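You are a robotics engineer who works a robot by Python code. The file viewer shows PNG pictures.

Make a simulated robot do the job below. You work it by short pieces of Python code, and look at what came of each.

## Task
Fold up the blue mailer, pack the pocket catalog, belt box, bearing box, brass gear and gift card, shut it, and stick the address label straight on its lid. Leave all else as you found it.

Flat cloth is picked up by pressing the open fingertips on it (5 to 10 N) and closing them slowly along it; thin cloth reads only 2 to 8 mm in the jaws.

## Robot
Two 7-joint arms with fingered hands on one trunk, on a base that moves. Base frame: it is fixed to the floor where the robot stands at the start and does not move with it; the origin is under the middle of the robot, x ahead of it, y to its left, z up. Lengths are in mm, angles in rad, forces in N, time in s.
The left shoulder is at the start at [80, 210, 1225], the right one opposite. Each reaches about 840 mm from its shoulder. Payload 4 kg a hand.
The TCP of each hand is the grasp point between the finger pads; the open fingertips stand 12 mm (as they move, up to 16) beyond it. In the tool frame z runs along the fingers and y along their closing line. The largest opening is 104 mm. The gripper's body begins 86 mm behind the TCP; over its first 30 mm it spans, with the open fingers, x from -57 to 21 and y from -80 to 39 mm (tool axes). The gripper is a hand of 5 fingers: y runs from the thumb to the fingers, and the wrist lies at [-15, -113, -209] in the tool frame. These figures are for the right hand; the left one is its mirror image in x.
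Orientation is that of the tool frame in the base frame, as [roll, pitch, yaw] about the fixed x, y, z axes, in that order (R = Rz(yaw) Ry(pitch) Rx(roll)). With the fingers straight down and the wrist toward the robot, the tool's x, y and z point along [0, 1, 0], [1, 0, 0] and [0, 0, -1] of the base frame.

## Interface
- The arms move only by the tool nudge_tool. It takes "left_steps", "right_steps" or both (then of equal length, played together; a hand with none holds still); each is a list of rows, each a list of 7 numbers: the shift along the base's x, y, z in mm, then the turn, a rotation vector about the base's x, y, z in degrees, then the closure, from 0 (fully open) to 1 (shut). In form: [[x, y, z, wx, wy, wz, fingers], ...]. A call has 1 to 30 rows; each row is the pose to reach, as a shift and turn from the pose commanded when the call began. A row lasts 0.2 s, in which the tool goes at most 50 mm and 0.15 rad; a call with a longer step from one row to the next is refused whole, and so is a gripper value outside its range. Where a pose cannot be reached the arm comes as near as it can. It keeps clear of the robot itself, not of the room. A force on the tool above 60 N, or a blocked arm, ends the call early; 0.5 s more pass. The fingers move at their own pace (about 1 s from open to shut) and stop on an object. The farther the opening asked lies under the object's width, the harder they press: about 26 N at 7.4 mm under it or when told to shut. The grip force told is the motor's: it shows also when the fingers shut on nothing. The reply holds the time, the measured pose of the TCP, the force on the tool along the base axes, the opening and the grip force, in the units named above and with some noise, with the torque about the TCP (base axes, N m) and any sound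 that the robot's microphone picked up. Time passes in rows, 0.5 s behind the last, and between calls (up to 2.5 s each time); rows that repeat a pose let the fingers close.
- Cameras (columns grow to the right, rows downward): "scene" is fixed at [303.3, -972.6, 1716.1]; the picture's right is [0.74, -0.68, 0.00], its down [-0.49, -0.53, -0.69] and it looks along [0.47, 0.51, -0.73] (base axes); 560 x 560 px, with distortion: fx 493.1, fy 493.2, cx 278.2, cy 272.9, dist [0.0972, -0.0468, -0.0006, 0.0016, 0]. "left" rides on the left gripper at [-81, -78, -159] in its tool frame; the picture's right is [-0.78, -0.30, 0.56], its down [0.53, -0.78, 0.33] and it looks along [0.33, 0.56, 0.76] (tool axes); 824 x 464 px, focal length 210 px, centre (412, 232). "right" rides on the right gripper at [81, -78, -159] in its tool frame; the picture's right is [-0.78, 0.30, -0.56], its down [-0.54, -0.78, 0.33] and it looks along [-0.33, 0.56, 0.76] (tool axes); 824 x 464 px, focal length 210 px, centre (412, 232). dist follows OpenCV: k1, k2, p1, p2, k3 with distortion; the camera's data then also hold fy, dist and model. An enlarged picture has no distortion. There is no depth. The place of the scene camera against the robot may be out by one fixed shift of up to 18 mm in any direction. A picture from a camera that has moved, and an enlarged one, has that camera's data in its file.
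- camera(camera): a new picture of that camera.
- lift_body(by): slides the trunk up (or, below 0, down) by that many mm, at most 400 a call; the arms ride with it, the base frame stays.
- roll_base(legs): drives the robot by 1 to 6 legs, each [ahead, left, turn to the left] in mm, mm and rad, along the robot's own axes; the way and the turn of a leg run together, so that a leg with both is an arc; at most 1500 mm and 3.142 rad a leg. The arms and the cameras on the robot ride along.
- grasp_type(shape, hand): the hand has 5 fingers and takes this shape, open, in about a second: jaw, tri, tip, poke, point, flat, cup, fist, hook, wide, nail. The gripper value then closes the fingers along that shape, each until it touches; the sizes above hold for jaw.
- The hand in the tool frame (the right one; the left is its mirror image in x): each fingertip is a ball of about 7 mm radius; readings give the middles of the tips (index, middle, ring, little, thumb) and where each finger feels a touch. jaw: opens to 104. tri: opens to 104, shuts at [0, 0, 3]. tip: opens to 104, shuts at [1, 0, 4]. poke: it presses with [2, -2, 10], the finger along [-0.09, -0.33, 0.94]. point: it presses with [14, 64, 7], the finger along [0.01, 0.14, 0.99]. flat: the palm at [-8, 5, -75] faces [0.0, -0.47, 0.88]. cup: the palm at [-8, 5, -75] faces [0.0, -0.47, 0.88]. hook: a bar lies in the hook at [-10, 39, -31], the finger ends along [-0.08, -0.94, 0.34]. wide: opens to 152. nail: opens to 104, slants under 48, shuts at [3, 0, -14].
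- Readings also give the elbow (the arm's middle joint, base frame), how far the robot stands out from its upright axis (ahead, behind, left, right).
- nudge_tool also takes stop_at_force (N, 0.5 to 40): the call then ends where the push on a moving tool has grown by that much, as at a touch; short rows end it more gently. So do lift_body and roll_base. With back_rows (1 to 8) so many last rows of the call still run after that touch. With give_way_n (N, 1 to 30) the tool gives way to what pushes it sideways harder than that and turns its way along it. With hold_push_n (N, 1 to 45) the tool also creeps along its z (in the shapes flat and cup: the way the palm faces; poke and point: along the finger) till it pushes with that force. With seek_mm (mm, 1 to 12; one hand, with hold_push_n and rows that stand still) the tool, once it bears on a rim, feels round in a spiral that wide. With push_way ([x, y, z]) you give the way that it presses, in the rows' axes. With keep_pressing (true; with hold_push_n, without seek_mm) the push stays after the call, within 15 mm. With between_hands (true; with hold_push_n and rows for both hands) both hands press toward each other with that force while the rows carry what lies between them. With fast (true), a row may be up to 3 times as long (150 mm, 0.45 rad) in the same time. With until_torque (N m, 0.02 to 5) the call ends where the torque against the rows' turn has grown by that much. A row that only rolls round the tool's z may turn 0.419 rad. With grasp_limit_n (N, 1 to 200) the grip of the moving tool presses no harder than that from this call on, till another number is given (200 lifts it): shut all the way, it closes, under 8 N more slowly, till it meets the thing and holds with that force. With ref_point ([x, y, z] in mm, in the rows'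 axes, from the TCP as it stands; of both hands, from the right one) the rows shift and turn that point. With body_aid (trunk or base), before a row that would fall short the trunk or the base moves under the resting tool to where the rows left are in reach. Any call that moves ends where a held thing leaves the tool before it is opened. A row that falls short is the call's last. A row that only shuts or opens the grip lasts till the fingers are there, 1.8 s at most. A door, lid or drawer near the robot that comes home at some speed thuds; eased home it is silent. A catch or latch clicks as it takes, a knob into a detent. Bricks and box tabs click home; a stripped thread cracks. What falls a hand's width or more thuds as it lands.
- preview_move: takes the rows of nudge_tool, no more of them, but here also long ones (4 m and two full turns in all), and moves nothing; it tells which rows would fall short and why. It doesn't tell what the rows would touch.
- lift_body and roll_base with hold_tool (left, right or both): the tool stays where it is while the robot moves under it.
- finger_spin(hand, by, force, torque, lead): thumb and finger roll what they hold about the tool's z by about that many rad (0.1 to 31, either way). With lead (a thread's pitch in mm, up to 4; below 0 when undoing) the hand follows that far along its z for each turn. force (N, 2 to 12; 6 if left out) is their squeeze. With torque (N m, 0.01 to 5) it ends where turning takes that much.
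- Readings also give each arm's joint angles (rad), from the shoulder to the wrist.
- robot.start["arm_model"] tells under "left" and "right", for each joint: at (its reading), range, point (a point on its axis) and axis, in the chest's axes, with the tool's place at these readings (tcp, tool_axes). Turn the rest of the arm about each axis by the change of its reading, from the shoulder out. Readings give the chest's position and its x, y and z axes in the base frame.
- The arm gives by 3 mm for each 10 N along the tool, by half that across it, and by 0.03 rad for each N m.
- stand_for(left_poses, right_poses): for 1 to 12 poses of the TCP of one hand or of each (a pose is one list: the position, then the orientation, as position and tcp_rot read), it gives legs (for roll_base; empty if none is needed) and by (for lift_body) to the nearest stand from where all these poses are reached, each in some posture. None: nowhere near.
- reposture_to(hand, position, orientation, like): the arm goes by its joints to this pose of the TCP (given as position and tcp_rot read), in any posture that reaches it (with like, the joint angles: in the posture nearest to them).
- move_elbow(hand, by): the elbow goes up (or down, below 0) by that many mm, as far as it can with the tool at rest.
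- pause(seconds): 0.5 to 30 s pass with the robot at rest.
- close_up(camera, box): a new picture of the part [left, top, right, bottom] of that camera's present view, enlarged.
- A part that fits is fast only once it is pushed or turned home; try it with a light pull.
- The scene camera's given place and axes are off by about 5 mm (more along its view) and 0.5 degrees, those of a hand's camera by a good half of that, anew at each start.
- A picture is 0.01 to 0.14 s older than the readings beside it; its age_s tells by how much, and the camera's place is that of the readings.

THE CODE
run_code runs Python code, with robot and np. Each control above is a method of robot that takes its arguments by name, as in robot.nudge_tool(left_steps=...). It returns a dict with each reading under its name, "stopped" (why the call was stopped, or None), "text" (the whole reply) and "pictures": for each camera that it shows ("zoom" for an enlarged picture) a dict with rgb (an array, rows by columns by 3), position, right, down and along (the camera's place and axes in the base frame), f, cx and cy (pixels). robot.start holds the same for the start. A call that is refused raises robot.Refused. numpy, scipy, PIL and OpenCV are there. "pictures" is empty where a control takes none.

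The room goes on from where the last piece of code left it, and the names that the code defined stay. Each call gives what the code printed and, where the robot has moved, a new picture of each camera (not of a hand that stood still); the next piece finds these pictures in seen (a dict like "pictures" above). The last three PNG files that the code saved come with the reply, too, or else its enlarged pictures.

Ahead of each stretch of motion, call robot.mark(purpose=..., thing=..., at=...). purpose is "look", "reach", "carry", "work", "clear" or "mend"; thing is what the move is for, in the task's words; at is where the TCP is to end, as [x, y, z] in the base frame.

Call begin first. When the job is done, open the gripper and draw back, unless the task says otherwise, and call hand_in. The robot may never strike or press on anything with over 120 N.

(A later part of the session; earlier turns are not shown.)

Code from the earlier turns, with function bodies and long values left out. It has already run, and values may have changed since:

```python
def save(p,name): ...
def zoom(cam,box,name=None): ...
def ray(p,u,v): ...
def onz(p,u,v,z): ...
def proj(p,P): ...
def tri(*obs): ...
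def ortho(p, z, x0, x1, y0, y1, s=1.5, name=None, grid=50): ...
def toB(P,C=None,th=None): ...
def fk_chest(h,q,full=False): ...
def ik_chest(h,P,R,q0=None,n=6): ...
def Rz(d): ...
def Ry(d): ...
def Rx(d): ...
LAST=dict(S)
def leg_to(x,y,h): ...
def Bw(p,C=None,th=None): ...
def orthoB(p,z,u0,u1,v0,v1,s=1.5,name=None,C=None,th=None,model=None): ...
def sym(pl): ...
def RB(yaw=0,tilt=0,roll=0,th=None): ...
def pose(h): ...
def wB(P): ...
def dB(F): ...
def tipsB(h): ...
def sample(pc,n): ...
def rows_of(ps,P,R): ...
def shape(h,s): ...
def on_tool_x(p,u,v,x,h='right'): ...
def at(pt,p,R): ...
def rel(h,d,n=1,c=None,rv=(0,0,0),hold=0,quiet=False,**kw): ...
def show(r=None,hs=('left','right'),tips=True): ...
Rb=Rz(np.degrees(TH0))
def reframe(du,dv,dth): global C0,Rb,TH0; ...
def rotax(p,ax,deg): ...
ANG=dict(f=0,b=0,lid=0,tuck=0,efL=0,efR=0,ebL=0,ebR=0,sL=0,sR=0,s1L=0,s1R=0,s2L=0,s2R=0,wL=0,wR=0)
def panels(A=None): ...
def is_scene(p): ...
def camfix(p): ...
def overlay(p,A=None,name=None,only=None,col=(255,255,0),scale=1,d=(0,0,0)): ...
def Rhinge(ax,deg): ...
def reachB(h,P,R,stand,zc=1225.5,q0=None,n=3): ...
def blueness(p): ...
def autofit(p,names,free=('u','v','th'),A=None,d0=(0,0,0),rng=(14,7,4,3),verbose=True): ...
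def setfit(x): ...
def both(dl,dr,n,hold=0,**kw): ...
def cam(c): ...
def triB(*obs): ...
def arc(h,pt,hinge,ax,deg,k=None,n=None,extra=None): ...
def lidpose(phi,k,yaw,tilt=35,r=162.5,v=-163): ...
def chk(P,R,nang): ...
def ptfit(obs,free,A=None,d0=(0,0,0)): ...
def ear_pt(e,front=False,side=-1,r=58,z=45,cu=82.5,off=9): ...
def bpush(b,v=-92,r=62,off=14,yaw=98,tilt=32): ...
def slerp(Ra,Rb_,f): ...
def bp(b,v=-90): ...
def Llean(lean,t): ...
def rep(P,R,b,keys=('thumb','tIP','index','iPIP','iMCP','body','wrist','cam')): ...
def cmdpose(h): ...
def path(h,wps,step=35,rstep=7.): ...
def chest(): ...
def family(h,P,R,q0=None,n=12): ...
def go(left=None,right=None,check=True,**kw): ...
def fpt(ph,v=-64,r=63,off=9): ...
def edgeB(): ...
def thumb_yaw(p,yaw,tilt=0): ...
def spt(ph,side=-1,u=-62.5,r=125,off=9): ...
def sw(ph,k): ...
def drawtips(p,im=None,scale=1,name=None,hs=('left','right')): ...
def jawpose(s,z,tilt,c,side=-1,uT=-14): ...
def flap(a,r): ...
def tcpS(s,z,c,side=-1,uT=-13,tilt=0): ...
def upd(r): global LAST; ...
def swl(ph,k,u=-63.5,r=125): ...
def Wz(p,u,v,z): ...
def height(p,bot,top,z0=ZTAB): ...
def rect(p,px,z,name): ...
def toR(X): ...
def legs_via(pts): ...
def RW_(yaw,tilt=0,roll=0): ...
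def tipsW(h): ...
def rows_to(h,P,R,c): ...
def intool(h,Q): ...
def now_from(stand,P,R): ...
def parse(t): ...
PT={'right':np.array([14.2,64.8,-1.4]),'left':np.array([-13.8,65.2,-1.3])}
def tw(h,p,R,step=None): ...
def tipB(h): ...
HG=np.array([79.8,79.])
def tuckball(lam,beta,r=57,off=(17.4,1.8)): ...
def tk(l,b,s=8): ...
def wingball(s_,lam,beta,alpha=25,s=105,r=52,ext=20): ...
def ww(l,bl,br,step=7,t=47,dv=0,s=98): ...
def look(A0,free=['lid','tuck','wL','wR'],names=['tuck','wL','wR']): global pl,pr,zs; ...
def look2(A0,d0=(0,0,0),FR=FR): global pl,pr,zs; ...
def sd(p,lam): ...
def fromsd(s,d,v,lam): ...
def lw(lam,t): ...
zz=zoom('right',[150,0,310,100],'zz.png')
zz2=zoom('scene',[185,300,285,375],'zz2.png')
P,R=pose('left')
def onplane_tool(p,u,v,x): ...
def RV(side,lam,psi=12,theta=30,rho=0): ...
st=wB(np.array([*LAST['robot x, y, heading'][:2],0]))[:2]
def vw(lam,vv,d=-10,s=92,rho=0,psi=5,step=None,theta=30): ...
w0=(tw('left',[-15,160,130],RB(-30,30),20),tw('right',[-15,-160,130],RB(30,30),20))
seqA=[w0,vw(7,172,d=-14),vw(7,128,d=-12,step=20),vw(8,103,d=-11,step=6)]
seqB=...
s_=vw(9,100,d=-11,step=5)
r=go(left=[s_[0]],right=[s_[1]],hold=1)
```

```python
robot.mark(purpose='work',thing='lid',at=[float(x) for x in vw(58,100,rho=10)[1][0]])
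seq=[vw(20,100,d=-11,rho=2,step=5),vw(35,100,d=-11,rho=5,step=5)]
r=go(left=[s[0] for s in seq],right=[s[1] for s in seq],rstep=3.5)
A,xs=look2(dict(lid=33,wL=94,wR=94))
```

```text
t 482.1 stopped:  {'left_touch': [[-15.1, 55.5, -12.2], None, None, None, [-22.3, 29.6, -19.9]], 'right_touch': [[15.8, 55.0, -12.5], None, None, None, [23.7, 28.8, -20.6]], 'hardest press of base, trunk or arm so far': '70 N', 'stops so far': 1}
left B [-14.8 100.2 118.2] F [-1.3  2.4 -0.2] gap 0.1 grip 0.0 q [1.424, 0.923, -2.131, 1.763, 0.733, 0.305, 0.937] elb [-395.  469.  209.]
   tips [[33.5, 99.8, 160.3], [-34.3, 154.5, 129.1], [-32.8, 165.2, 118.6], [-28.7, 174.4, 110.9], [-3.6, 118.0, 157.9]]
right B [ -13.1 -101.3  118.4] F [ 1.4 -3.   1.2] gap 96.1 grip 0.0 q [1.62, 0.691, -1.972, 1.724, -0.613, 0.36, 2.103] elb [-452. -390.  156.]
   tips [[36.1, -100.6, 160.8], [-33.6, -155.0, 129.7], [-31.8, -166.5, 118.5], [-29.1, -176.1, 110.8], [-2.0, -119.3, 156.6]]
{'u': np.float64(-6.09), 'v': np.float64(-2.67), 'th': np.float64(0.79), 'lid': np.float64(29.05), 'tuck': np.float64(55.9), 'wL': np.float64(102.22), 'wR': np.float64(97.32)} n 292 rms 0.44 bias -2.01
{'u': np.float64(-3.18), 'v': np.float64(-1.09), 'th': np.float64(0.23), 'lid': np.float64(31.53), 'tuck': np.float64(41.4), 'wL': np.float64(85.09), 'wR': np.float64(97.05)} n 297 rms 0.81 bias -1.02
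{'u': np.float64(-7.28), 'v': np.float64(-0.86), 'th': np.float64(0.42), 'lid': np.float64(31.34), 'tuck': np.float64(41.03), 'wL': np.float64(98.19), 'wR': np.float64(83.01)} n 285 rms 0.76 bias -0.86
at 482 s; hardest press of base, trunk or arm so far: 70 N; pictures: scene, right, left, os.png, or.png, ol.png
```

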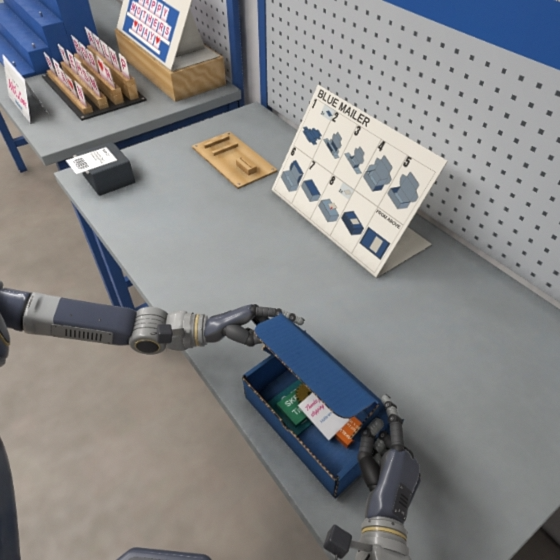

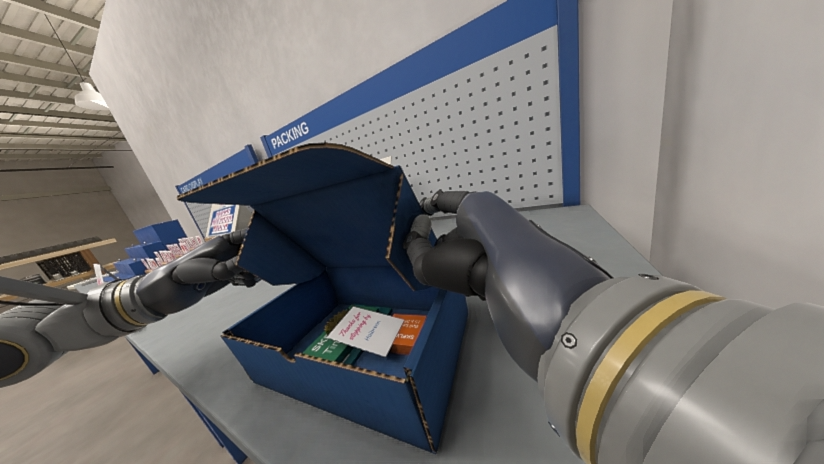

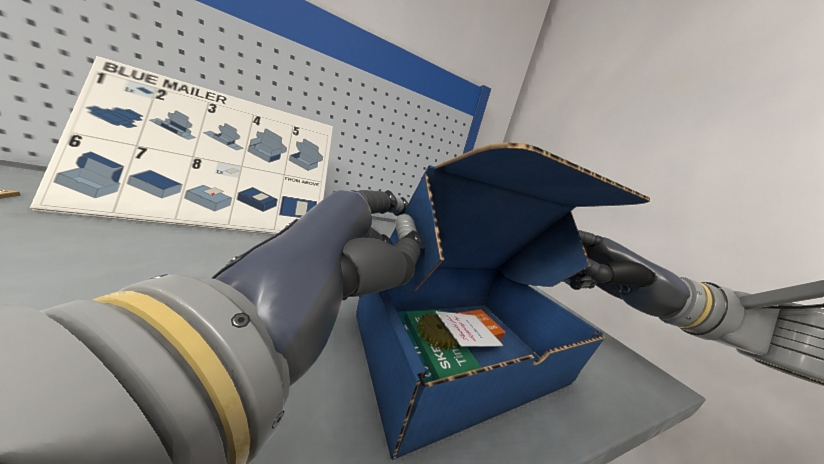

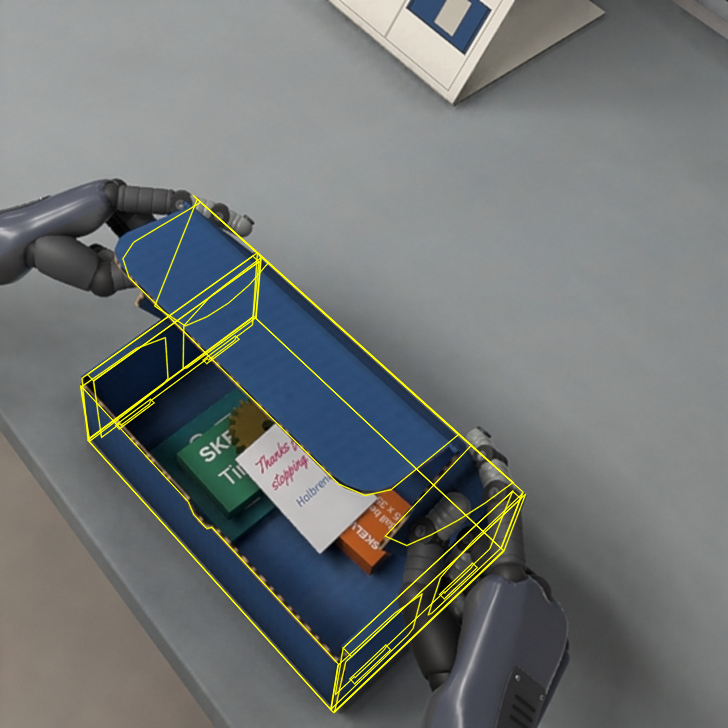

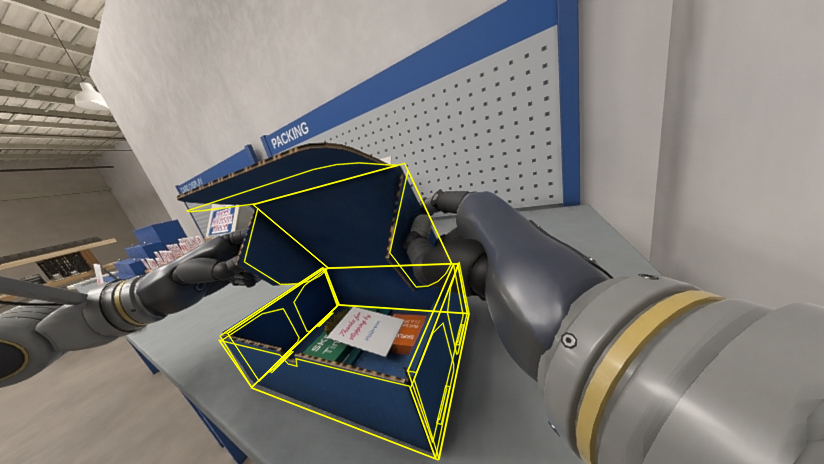

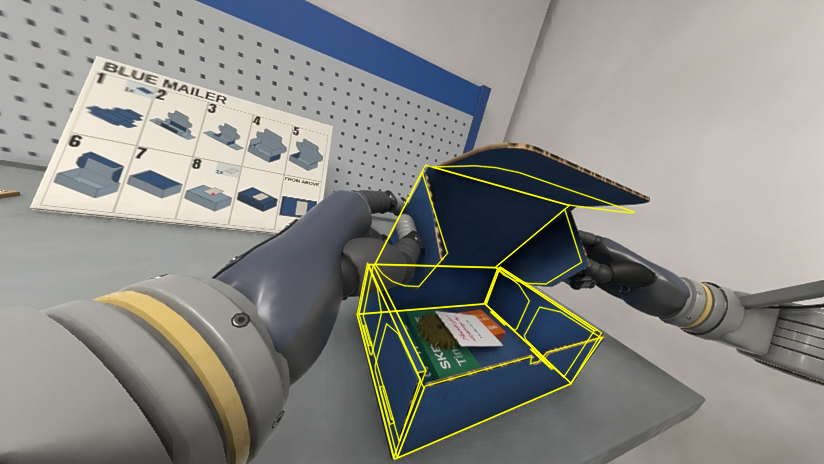

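```python
reframe(-5.5,-1.0,0.4)
print(sd(tipB('left'),30.8),sd(tipB('right'),30.8),tipB('left'),tipB('right'))
s0=float((sd(tipB('left'),30.8)[0]+sd(tipB('right'),30.8)[0])/2)
seq=[vw(40,100,d=-11,s=s0,rho=7,step=5),vw(50,100,d=-11,s=s0,rho=10,step=5),vw(60,100.5,d=-11,s=s0,rho=13,step=5)]
r=go(left=[s[0] for s in seq],right=[s[1] for s in seq],rstep=3.5,hold=2)
ANG.update(tuck=42,wL=90,wR=90)
A,xs=look2(dict(lid=60),FR=['u','v','th','lid','tuck'])
```

```text
[90.41 -7.19] [90.15 -8.43] [ 39.68 100.52 160.34] [ 40.88 -99.92 160.75]
t 484.6 stopped:  {'left_mean force': [0.86, 3.07, 1.24], 'left_touch': [[-14.9, 54.9, -13.2], None, None, None, [-24.2, 29.5, -18.8]], 'right_mean force': [1.06, -2.37, 1.55], 'right_touch': [[12.8, 56.3, -11.0], None, None, None, [23.5, 28.6, -20.1]], 'hardest press of base, trunk or arm so far': '70 N', 'stops so far': 1}
left B [-29.5 101.6  76.4] F [-0.7  3.3  1.9] gap 96.0 grip 0.1 q [1.457, 0.784, -2.267, 1.522, 0.553, 0.728, 0.794] elb [-395.  450.  177.]
   tips [[4.6, 100.6, 130.6], [-51.2, 155.9, 81.7], [-46.7, 166.7, 72.2], [-40.6, 175.9, 66.1], [-29.8, 117.5, 117.7]]
right B [ -29.3 -100.7   78.6] F [ 1.2 -2.4  1. ] gap 96.1 grip 0.1 q [1.826, 0.476, -2.073, 1.48, -0.429, 0.763, 1.524] elb [-473. -326.  120.]
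   tips [[4.9, -98.0, 132.4], [-52.2, -154.3, 84.0], [-47.2, -165.9, 73.8], [-42.3, -175.6, 67.3], [-30.2, -117.7, 120.0]]
{'u': np.float64(-3.19), 'v': np.float64(-2.68), 'th': np.float64(0.29), 'lid': np.float64(59.84), 'tuck': np.float64(43.78)} n 225 rms 0.48 bias -0.94
{'u': np.float64(1.9), 'v': np.float64(1.07), 'th': np.float64(0.1), 'lid': np.float64(58.52), 'tuck': np.float64(41.26)} n 217 rms 0.74 bias -0.09
{'u': np.float64(-2.76), 'v': np.float64(-0.35), 'th': np.float64(-0.13), 'lid': np.float64(58.85), 'tuck': np.float64(41.48)} n 218 rms 0.44 bias -0.59
at 485 s; hardest press of base, trunk or arm so far: 70 N; pictures: scene, right, left, os.png, or.png, ol.png
```

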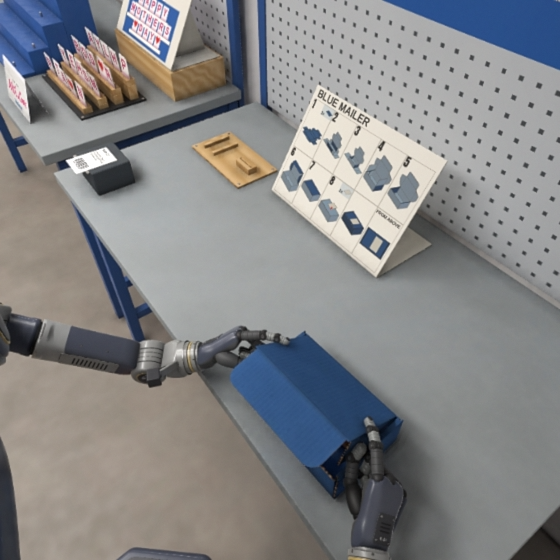

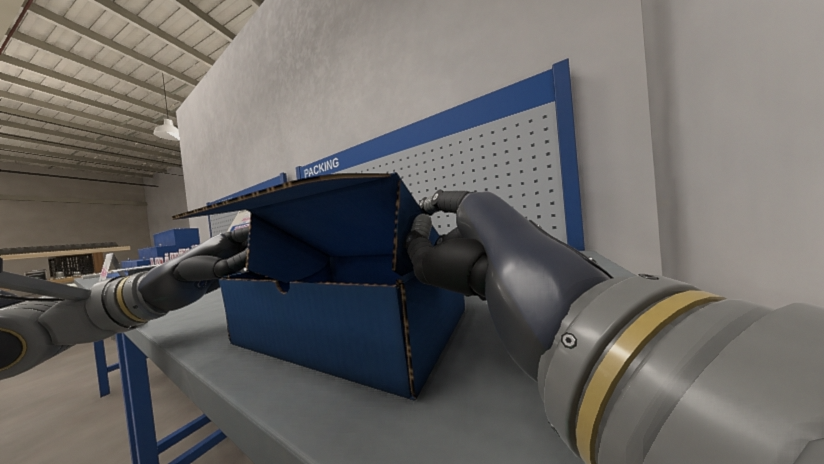

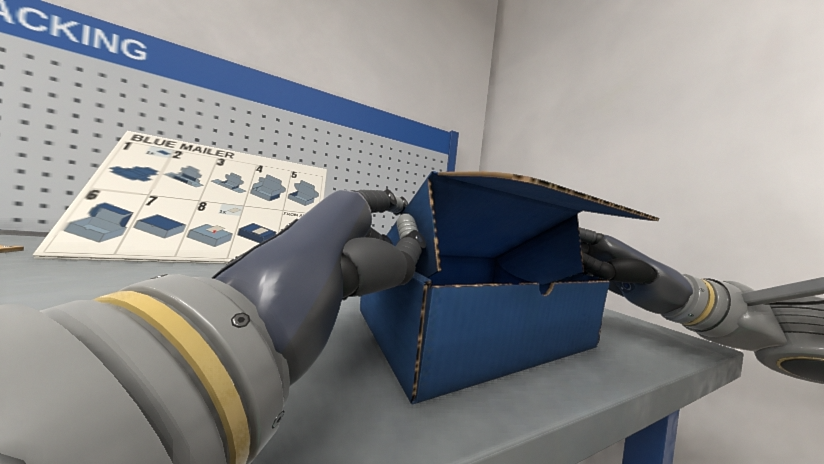

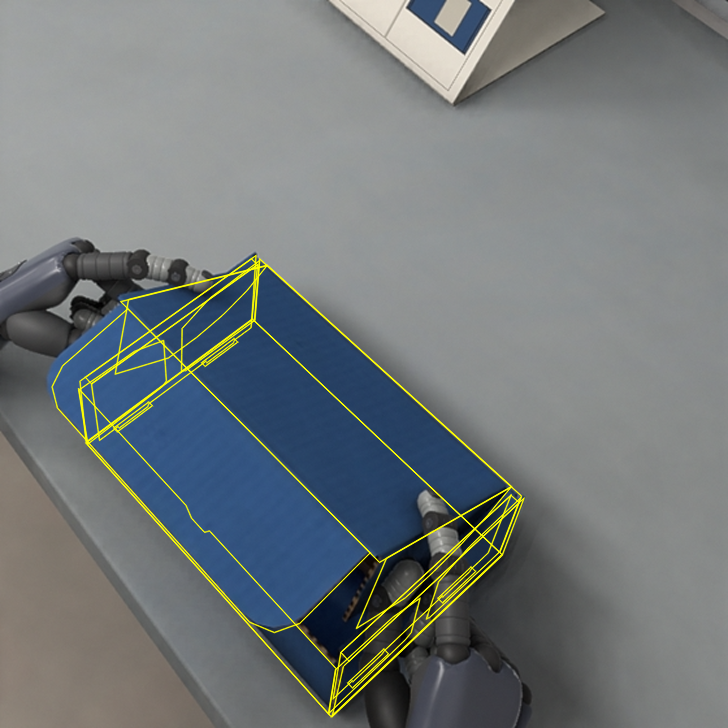

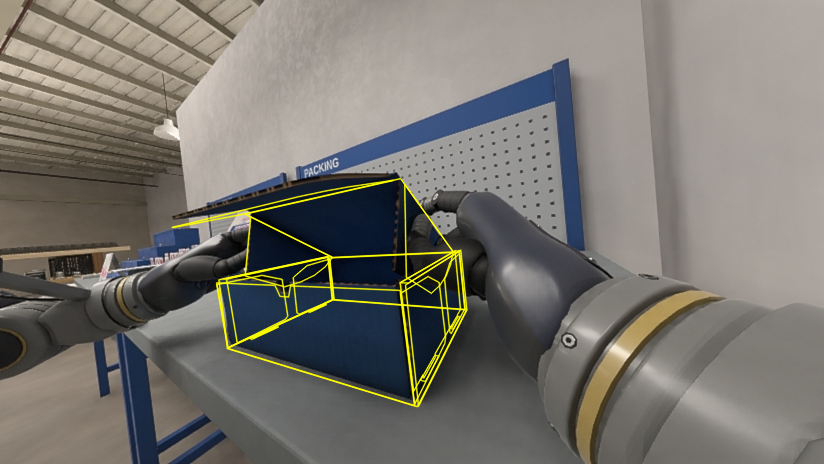

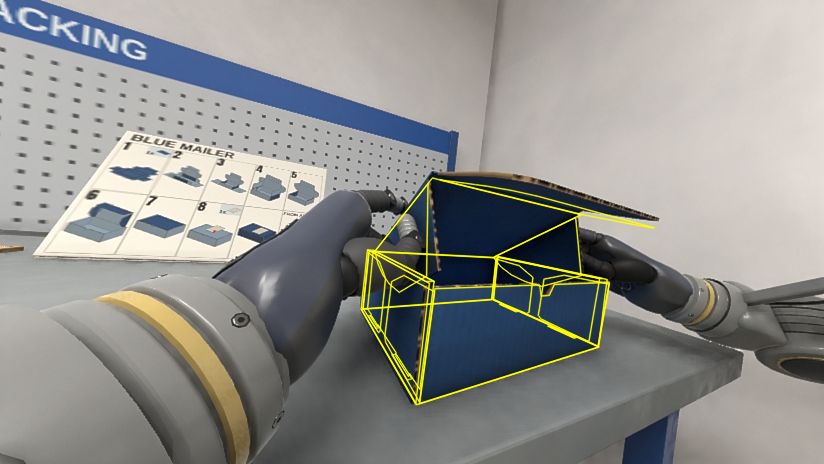

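```python
reframe(-1.8,-0.8,0.1);ANG.update(lid=59)
RS=RB(90,15,10);print('lean',(Rb.T@RS[:,2]).round(2))
if (Rb.T@RS[:,2])[0]>0: RS=RB(90,15,-10)
PlL,RlL=cmdpose('left');PrR,RrR=cmdpose('right')
WR=[(PrR+Rb@[3,-32,8],RrR,None,12),tw('right',[45,-165,160],slerp(RrR,RS,0.45)),tw('right',[100,-110,125],RS),tw('right',[100,-12,100],RS),tw('right',[91,-8,65],RS,15)]
RJ=RB(-8,-12)
WL=[(PlL+Rb@[3,32,8],RlL,None,12),tw('left',[10,165,215],slerp(RlL,RJ,0.45)),(Bw([-35,40,255]),RJ,None)]
go(left=WL,right=WR,preview=True)
for h,W in(('left',WL),('right',WR)):
    q=LAST[h+'_joint angles']
    for w in W:
        e,q,el=reachB(h,w[0],w[1],wB(np.array([*LAST['robot x, y, heading'][:2],0]))[:2],LAST['chest position'][2],q);print(h,e,q,el)
```

```text
lean [-0.17  0.25 -0.95]
preview n=21: right hand would fall short: row 16 (row 16: joint 4 at its end (1 is at the shoulder); short by 22.0 mm and 0.052 rad; another posture of the arm reaches the last pose; with body_aid the robot looks for a place from which the rows are in reach)
left 0.0 [ 1.41  0.85 -2.24  1.5   0.58  0.76  0.85] [-392.  471.  193.]
left 0.0 [ 1.48  1.46 -1.88  2.13  1.04 -0.23  0.83] [-406.  536.  354.]
left 0.0 [ 0.35  1.74 -1.36  1.67  1.36 -1.6   1.17] [-143.  357.  429.]
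right 0.0 [ 1.63  0.76 -2.11  1.46  0.09  0.78  1.26] [-444. -395.  171.]
right 0.0 [ 1.15  1.   -1.48  1.03 -0.6   1.28  1.75] [-329. -420.  219.]
right 8.1 [ 0.28  1.37 -0.88  0.05 -1.43  1.77  1.4 ] [-138. -278.  310.]
right 0.0 [ 0.14  1.32 -1.2   0.09 -1.07  1.62  1.48] [-131. -241.  302.]
right 0.0 [ 0.13  1.26 -1.19  0.1  -1.08  1.57  1.44] [-136. -239.  284.]
at 485 s; hardest press of base, trunk or arm so far: 70 N; pictures: scene
```

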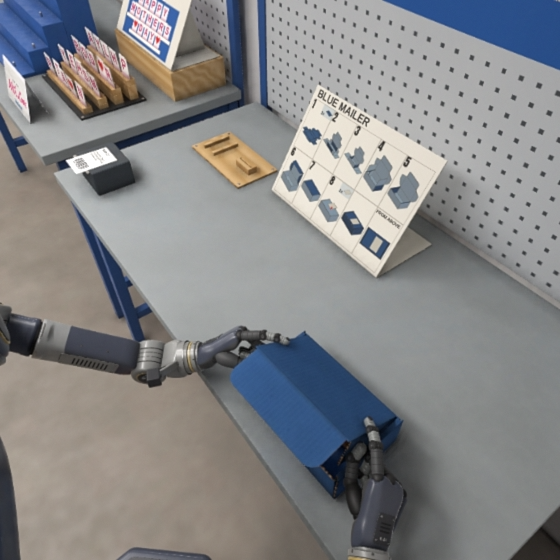

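```python
for yw,tl,ro in((90,15,3),(85,15,3),(90,10,0)):
    RS=RB(yw,tl,ro)
    th=(Rb.T@RS@(np.array([18,32,-27])-PT['right']));ip=(Rb.T@RS@(np.array([18,12,-29])-PT['right']));print(th.round(1),ip.round(1))
    WR=[(PrR+Rb@[3,-32,8],RrR,None,12),tw('right',[45,-165,160],slerp(RrR,RS,0.45)),tw('right',[100,-110,120],RS),tw('right',[102,-12,100],RS),tw('right',[94,-8,58],RS,15)]
    go(left=WL,right=WR,preview=True)
    q=LAST['right_joint angles']
    for w in WR[2:]:
        e,q,el=reachB('right',w[0],w[1],wB(np.array([*LAST['robot x, y, heading'][:2],0]))[:2],LAST['chest position'][2],q);print(e,q,el)
```

```text
[ -2.5 -38.4  16.4] [ -2.4 -58.2  13.1]
preview n=21: every row is in reach
0.0 [ 0.43  1.35 -1.4   0.33 -0.9   1.6   1.42] [-158. -323.  314.]
0.0 [ 0.33  1.29 -1.36  0.47 -0.96  1.41  1.56] [-150. -296.  294.]
0.0 [ 0.32  1.21 -1.34  0.44 -1.    1.38  1.49] [-155. -288.  272.]
[ -5.8 -38.   16.4] [ -7.4 -57.8  13.1]
preview n=21: every row is in reach
0.0 [ 0.56  1.33 -1.43  0.54 -0.9   1.47  1.54] [-178. -353.  308.]
0.0 [ 0.44  1.25 -1.38  0.66 -1.    1.3   1.68] [-166. -321.  286.]
0.0 [ 0.42  1.17 -1.36  0.63 -1.04  1.26  1.62] [-172. -314.  262.]
[ -3.8 -36.7  19.5] [ -3.8 -56.8  18. ]
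preview n=22: every row is in reach
0.0 [ 0.51  1.35 -1.36  0.53 -1.04  1.51  1.52] [-170. -343.  313.]
0.0 [ 0.39  1.3  -1.39  0.63 -1.05  1.33  1.65] [-155. -311.  300.]
0.0 [ 0.38  1.22 -1.37  0.62 -1.09  1.29  1.6 ] [-161. -306.  276.]
at 485 s; hardest press of base, trunk or arm so far: 70 N; pictures: scene
```

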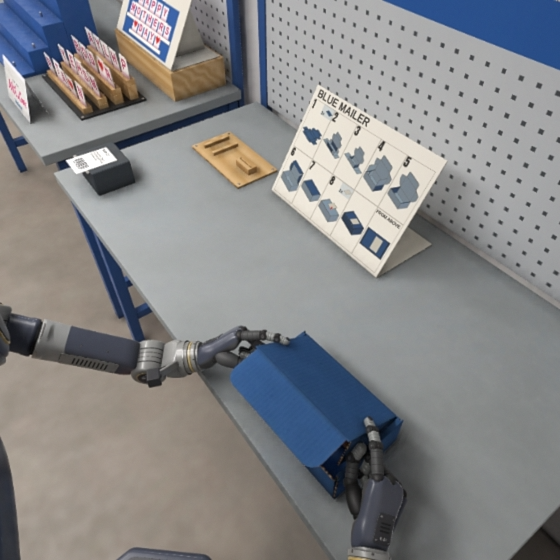

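```python
RS=RB(90,15,3)
WR=[(PrR+Rb@[3,-32,8],RrR,None,12),tw('right',[45,-165,160],slerp(RrR,RS,0.45)),tw('right',[100,-100,120],RS),tw('right',[103,25,100],RS),tw('right',[96,32,57],RS,15)]
WL=[(PlL+Rb@[3,32,8],RlL,None,12),tw('left',[10,165,215],slerp(RlL,RJ,0.45)),(Bw([-35,10,250]),RJ,None)]
robot.mark(purpose='reach',thing='tuck flap of the lid',at=[float(x) for x in WL[-1][0]])
r=go(left=WL,right=WR)
if not r['stopped']: r=shape('left','jaw')
A,xs=look2(dict(lid=52),FR=['u','v','th','lid','tuck'])
```

```text
t 489.8 stopped:  {'hardest press of base, trunk or arm so far': '70 N', 'stops so far': 1}
left B [-33.8   9.4 250.5] F [0.2 0.  0.3] gap 0.1 grip 0.0 q [0.318, 1.885, -1.494, 1.667, 1.475, -1.478, 1.257] elb [-138.  331.  474.]
   tips [[24.6, -13.4, 237.1], [-26.3, 18.6, 307.9], [-26.2, 32.7, 313.3], [-23.3, 44.4, 316.9], [-0.4, -12.8, 270.3]]
right B [112.7 -30.3  37.4] F [0.7 0.4 0.2] gap 0.0 grip 0.0 q [0.216, 1.285, -1.679, 0.445, -0.642, 1.251, 1.499] elb [-141. -277.  300.]
   tips [[98.8, 29.9, 53.3], [125.9, -51.8, 90.2], [141.3, -55.8, 93.4], [153.3, -57.4, 96.8], [96.7, -7.6, 72.5]]
{'u': np.float64(-0.82), 'v': np.float64(-2.39), 'th': np.float64(-0.08), 'lid': np.float64(51.25), 'tuck': np.float64(69.13)} n 287 rms 0.64 bias -1.48
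{'u': np.float64(-8.18), 'v': np.float64(-4.0), 'th': np.float64(-2.78), 'lid': np.float64(40.81), 'tuck': np.float64(44.61)} n 51 rms 0.38 bias 1.02
{'u': np.float64(-7.67), 'v': np.float64(-8.95), 'th': np.float64(0.73), 'lid': np.float64(71.42), 'tuck': np.float64(-5.15)} n 200 rms 0.35 bias 1.73
at 491 s; hardest press of base, trunk or arm so far: 70 N; pictures: scene, right, left, os.png, or.png, ol.png
```

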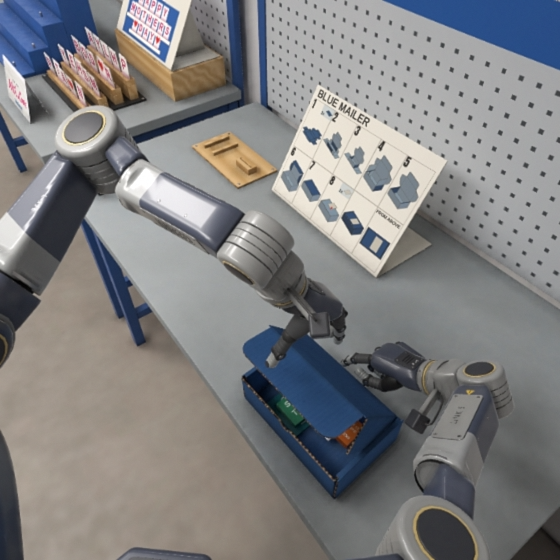

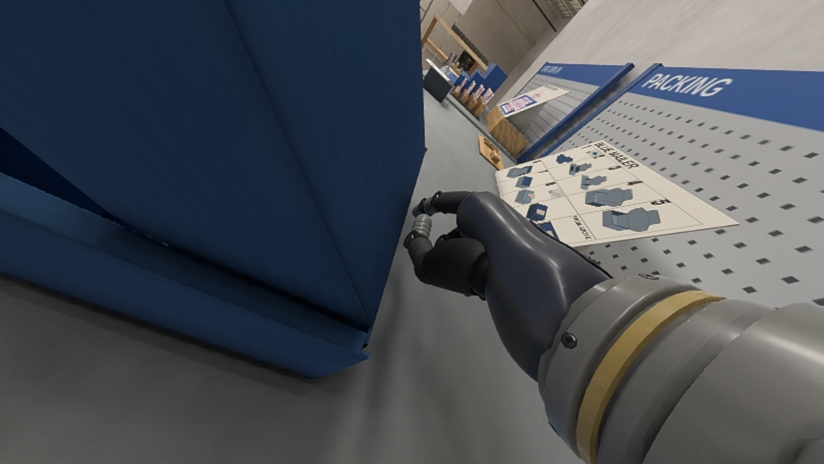

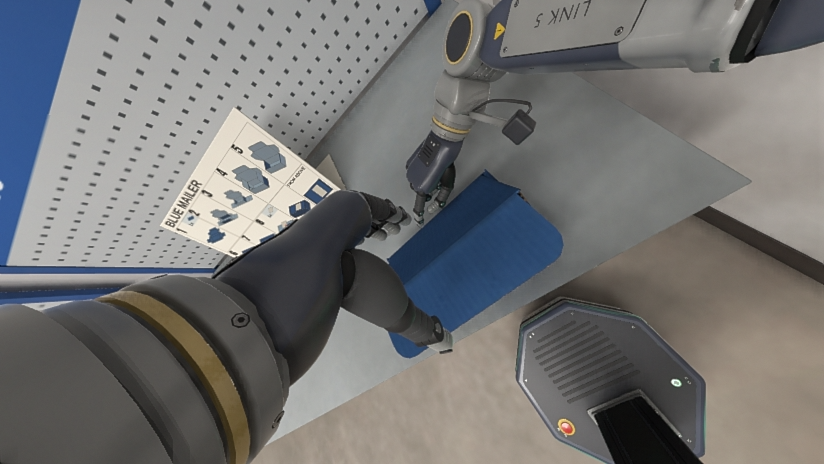

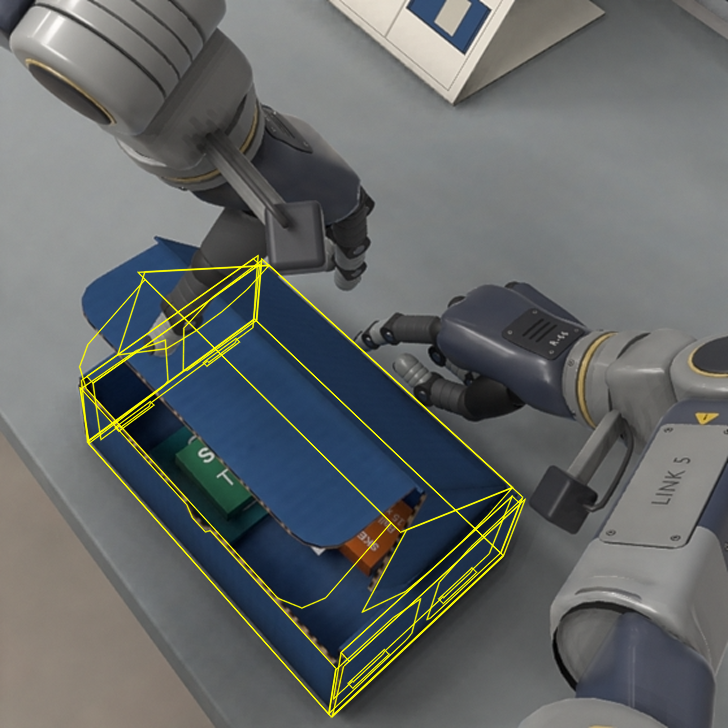

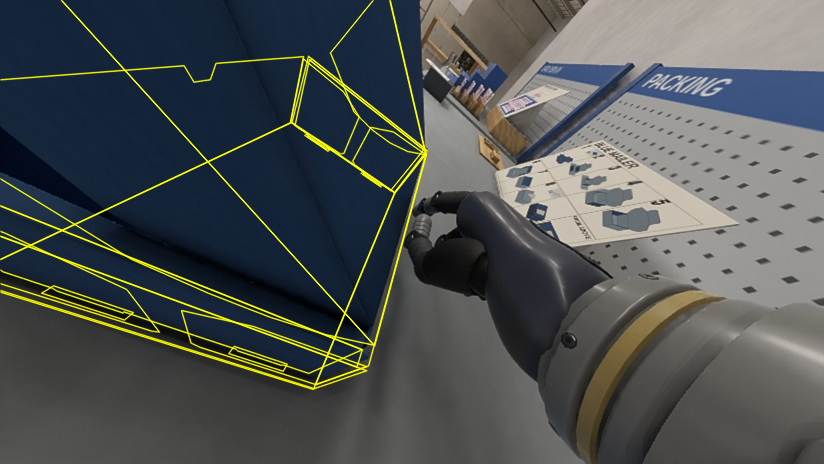

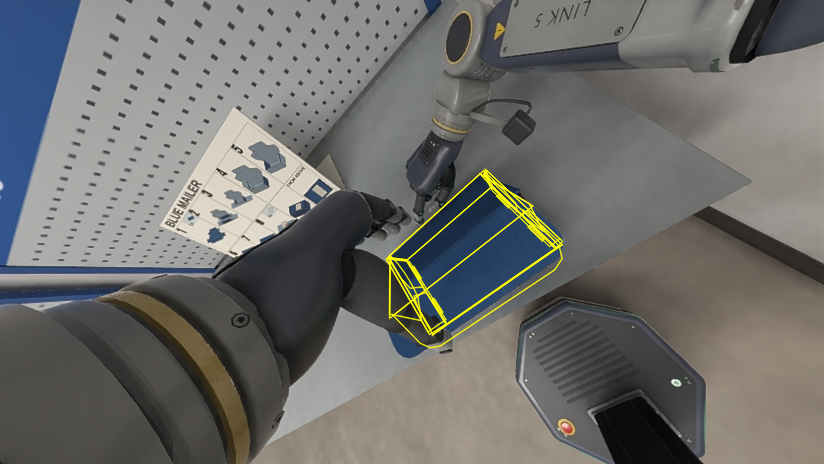

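```python
A,xs=look2(dict(lid=41,tuck=42,wL=88,wR=88),FR=['u','v','th','lid','tuck'])
zz=zoom('scene',[320,400,410,490],'zz.png')
```

```text
{'u': np.float64(-0.89), 'v': np.float64(-2.32), 'th': np.float64(-0.04), 'lid': np.float64(40.74), 'tuck': np.float64(49.46)} n 282 rms 0.56 bias -1.43
{'u': np.float64(0.1), 'v': np.float64(0.75), 'th': np.float64(0.01), 'lid': np.float64(40.92), 'tuck': np.float64(39.37)} n 65 rms 0.33 bias -1.56
{'u': np.float64(-5.02), 'v': np.float64(-2.37), 'th': np.float64(0.14), 'lid': np.float64(39.82), 'tuck': np.float64(43.87)} n 212 rms 0.42 bias 0.31
at 491 s; hardest press of base, trunk or arm so far: 70 N; pictures: or.png, ol.png, zz.png
```

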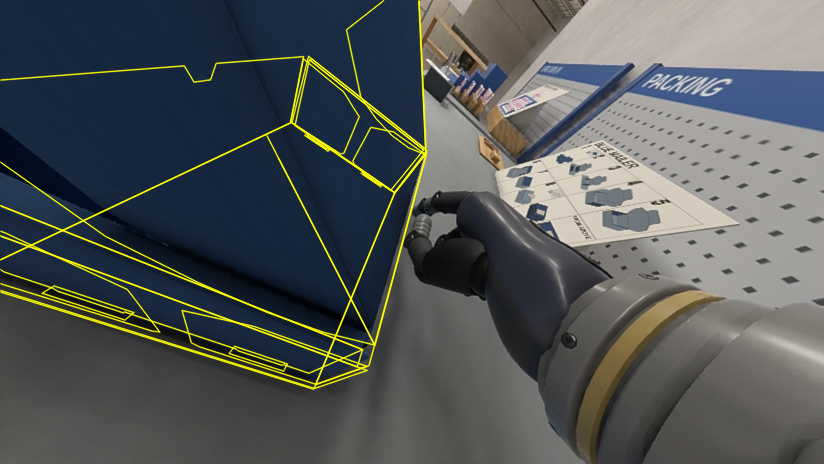

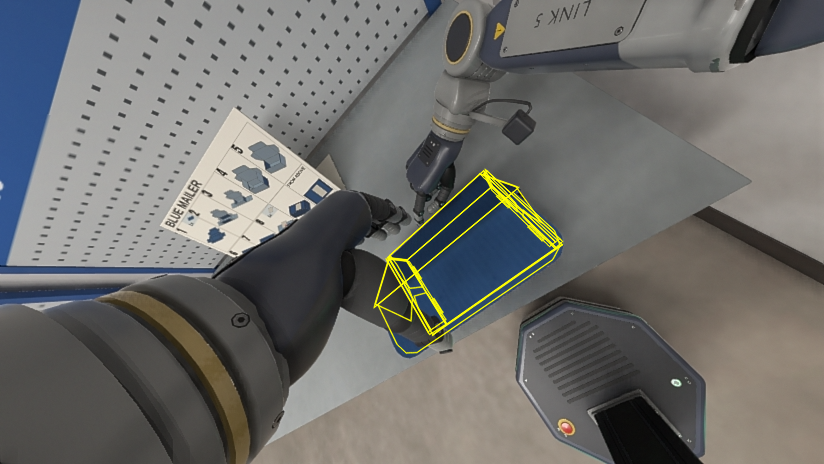

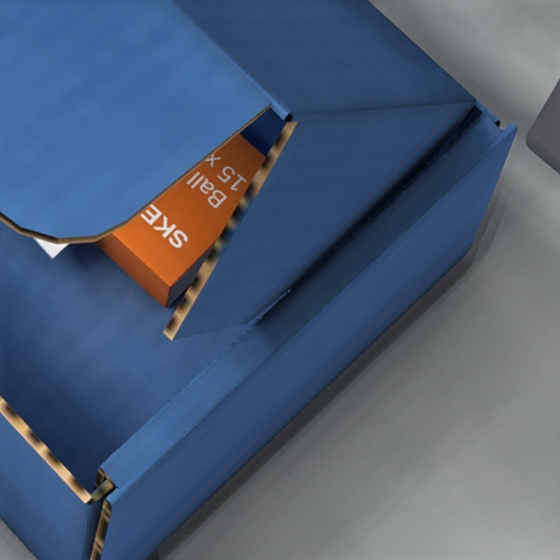

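```python
reframe(-1,-1.3,0);ANG.update(lid=41,tuck=43,wL=88,wR=88)
TJ=np.array([0,-52,2.5])
def tb(lam,beta,r):
    l=np.radians(lam-0.6);w=l+np.radians(beta);c=HG+150.5*np.array([-np.sin(l),np.cos(l)])
    return c+r*np.array([-np.sin(w),np.cos(w)])+9*np.array([np.cos(w),np.sin(w)])
def thw(q,t,step=8,v=-12): R=RB(-5,t);return (at(TJ,[q[0],v,q[1]],R),R,0.15,step)
W=[thw(tb(41,43,54)+[0,6],-12,20),thw(tb(46,60,54),-7),thw(tb(52,78,52),0),thw(tb(57,92,50)+[1.5,0],5,6)]
PrR,RrR=cmdpose('right')
robot.mark(purpose='work',thing='tuck flap of the lid',at=[float(x) for x in W[-1][0]])
r=go(left=W[:1],right=[(PrR+Rb@[-6.5,0,0],RrR,None,3)],tips=False)
r=go(left=W[1:]);show(None,['right'])
print(LAST['left_fingertips'])
A,xs=look2(dict(lid=57,tuck=90),FR=['u','v','th','lid','tuck'])
zz=zoom('scene',[290,410,380,500],'zz.png')
```

```text
t 493.0 stopped:  {'hardest press of base, trunk or arm so far': '70 N', 'stops so far': 1}
left B [-18.  -16.5 207.2] F [-0.6  0.1 -0.5] gap 87.4 grip 0.0 q [0.202, 1.798, -1.597, 1.585, 1.367, -1.433, 1.34] elb [-119.  305.  450.]
right B [103.9 -29.4  35.5] F [ 0.5 -0.1  0.7] gap 0.0 grip 0.0 q [0.258, 1.286, -1.689, 0.527, -0.654, 1.218, 1.522] elb [-142. -290.  301.]
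t 495.7 stopped:  {'left_touch': [None, None, None, None, [0.7, -49.1, 6.8]], 'right_touch': [None, None, None, None, [24.7, 9.3, -26.2]], 'hardest press of base, trunk or arm so far': '70 N', 'stops so far': 1}
left B [-28.8 -17.8 131.8] F [-4.8  0.9  2.4] gap 87.5 grip 0.1 q [0.164, 1.688, -1.857, 1.829, 0.862, -1.346, 1.778] elb [-116.  294.  428.]
   tips [[22.0, -27.7, 132.7], [23.3, -11.7, 132.1], [25.1, 4.1, 136.1], [24.0, 20.5, 150.8], [-81.1, -12.8, 124.7]]
right B [104.4 -29.6  35.7] F [3.2 0.1 1.5] gap 0.0 grip 0.0 q [0.253, 1.285, -1.688, 0.515, -0.653, 1.222, 1.52] elb [-142. -287.  300.]
   tips [[90.5, 30.7, 51.5], [117.4, -51.0, 88.6], [132.8, -55.1, 91.8], [144.8, -56.7, 95.2], [88.3, -6.8, 70.8]]
[[-5.3, 51.4, 3.3], [10.8, 51.2, 3.9], [26.7, 51.9, -0.1], [42.9, 50.6, -15.0], [0.3, -52.9, 2.8]]
{'u': np.float64(5.92), 'v': np.float64(-1.32), 'th': np.float64(0.42), 'lid': np.float64(56.7), 'tuck': np.float64(78.9)} n 200 rms 0.5 bias -2.07
{'u': np.float64(7.02), 'v': np.float64(2.5), 'th': np.float64(-1.33), 'lid': np.float64(59.39), 'tuck': np.float64(184.1)} n 93 rms 0.58 bias -1.92
{'u': np.float64(4.01), 'v': np.float64(-1.25), 'th': np.float64(0.55), 'lid': np.float64(58.32), 'tuck': np.float64(76.75)} n 193 rms 0.3 bias -0.91
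at 496 s; hardest press of base, trunk or arm so far: 70 N; pictures: scene, right, left, or.png, ol.png, zz.png
```

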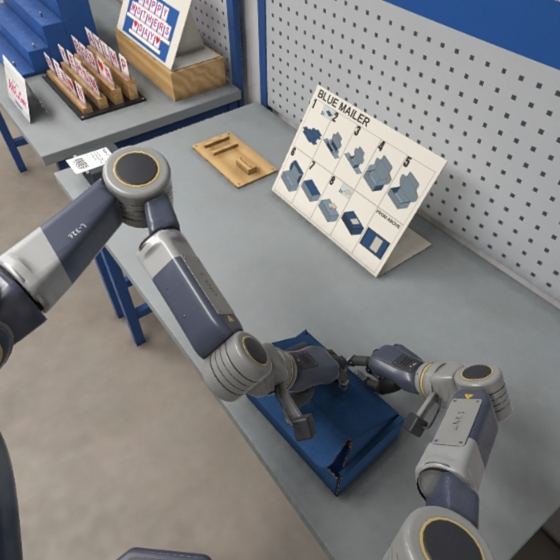

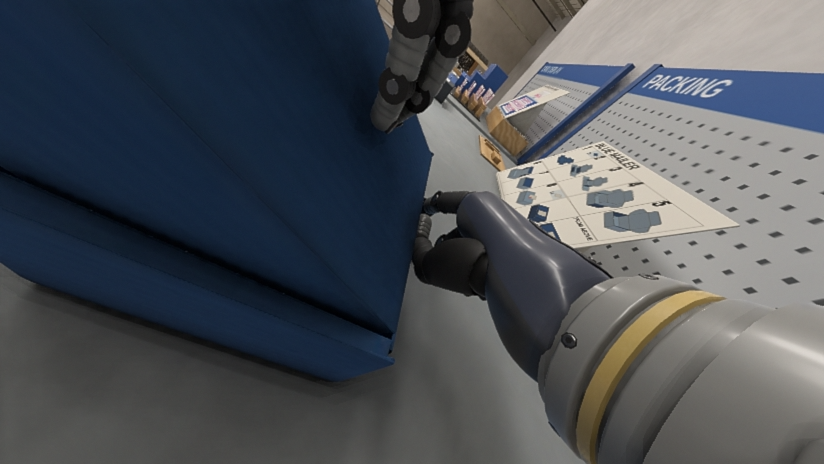

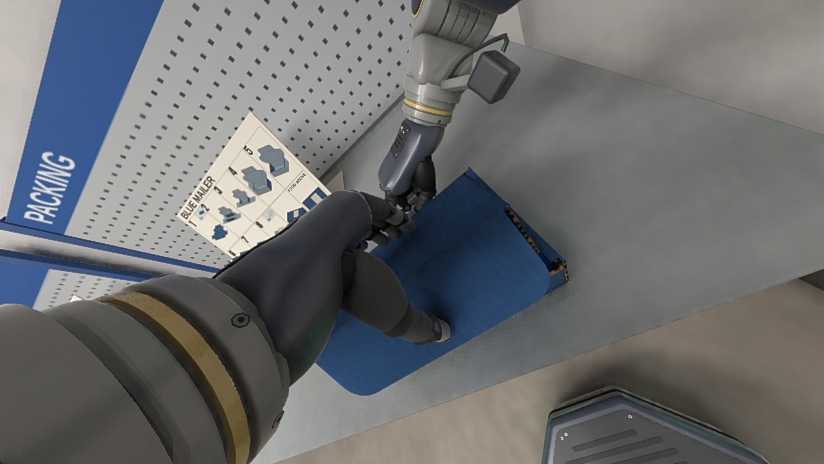

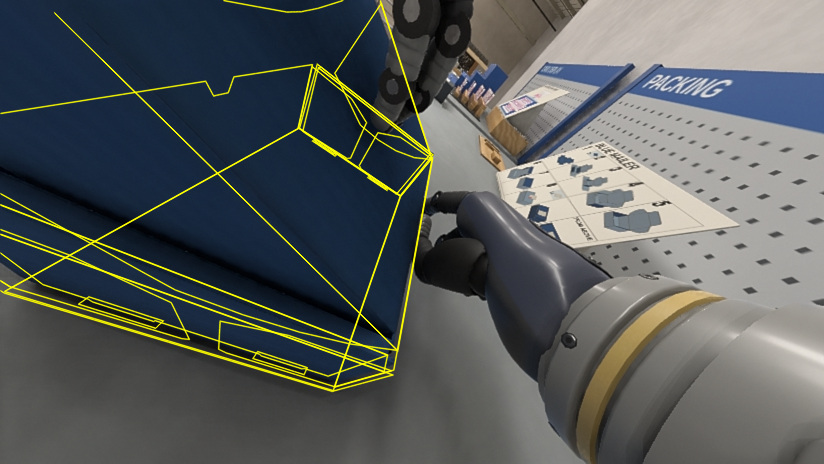

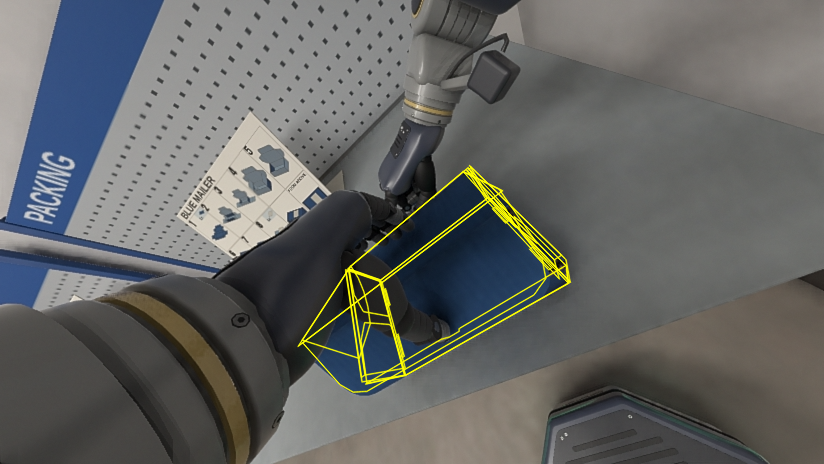

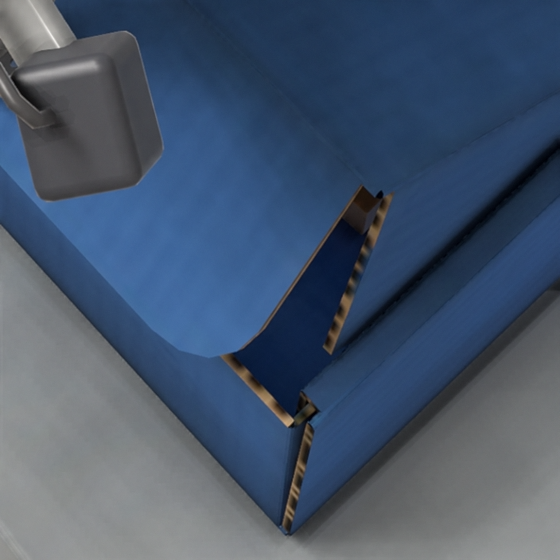

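```python
reframe(5.3,-1.2,0.4)
z3=zoom('left',[430,150,600,330],'z3.png')
D=ptfit([(zz,380,194,'lid',307,-111),(zz,361,185,'tuck',307,-104),(zz,252,342,'tuck',360,-104),(zz,207,356,'tuck',373,-98),(zz,165,341,'tuck',379,-85),(zz,293,424,'front',-156,-119),(zz,287,531,'front',-79,-119),(zz,329,351,'wR',275,-180)],['lid','tuck','u','v','f'],dict(lid=57,tuck=80))
A={**ANG,'lid':D['lid'],'tuck':D['tuck'],'f':D['f']}
overlay(zz,A,'zzo.png',scale=1.5,d=(D['u'],D['v'],0));overlay(z3,A,'z3o.png',scale=1.5,d=(D['u'],D['v'],0));print(tipsB('left')[4])
```

```text
{'lid': 61.9, 'tuck': 81.0, 'u': 1.3, 'v': 2.3, 'f': 88.3} err mm [2.  0.8 0.7 0.7 1.4 0.3 3.2 3.6]
[-86.47 -11.03 124.7 ]
at 496 s; hardest press of base, trunk or arm so far: 70 N; pictures: z3.png, zzo.png, z3o.png
```

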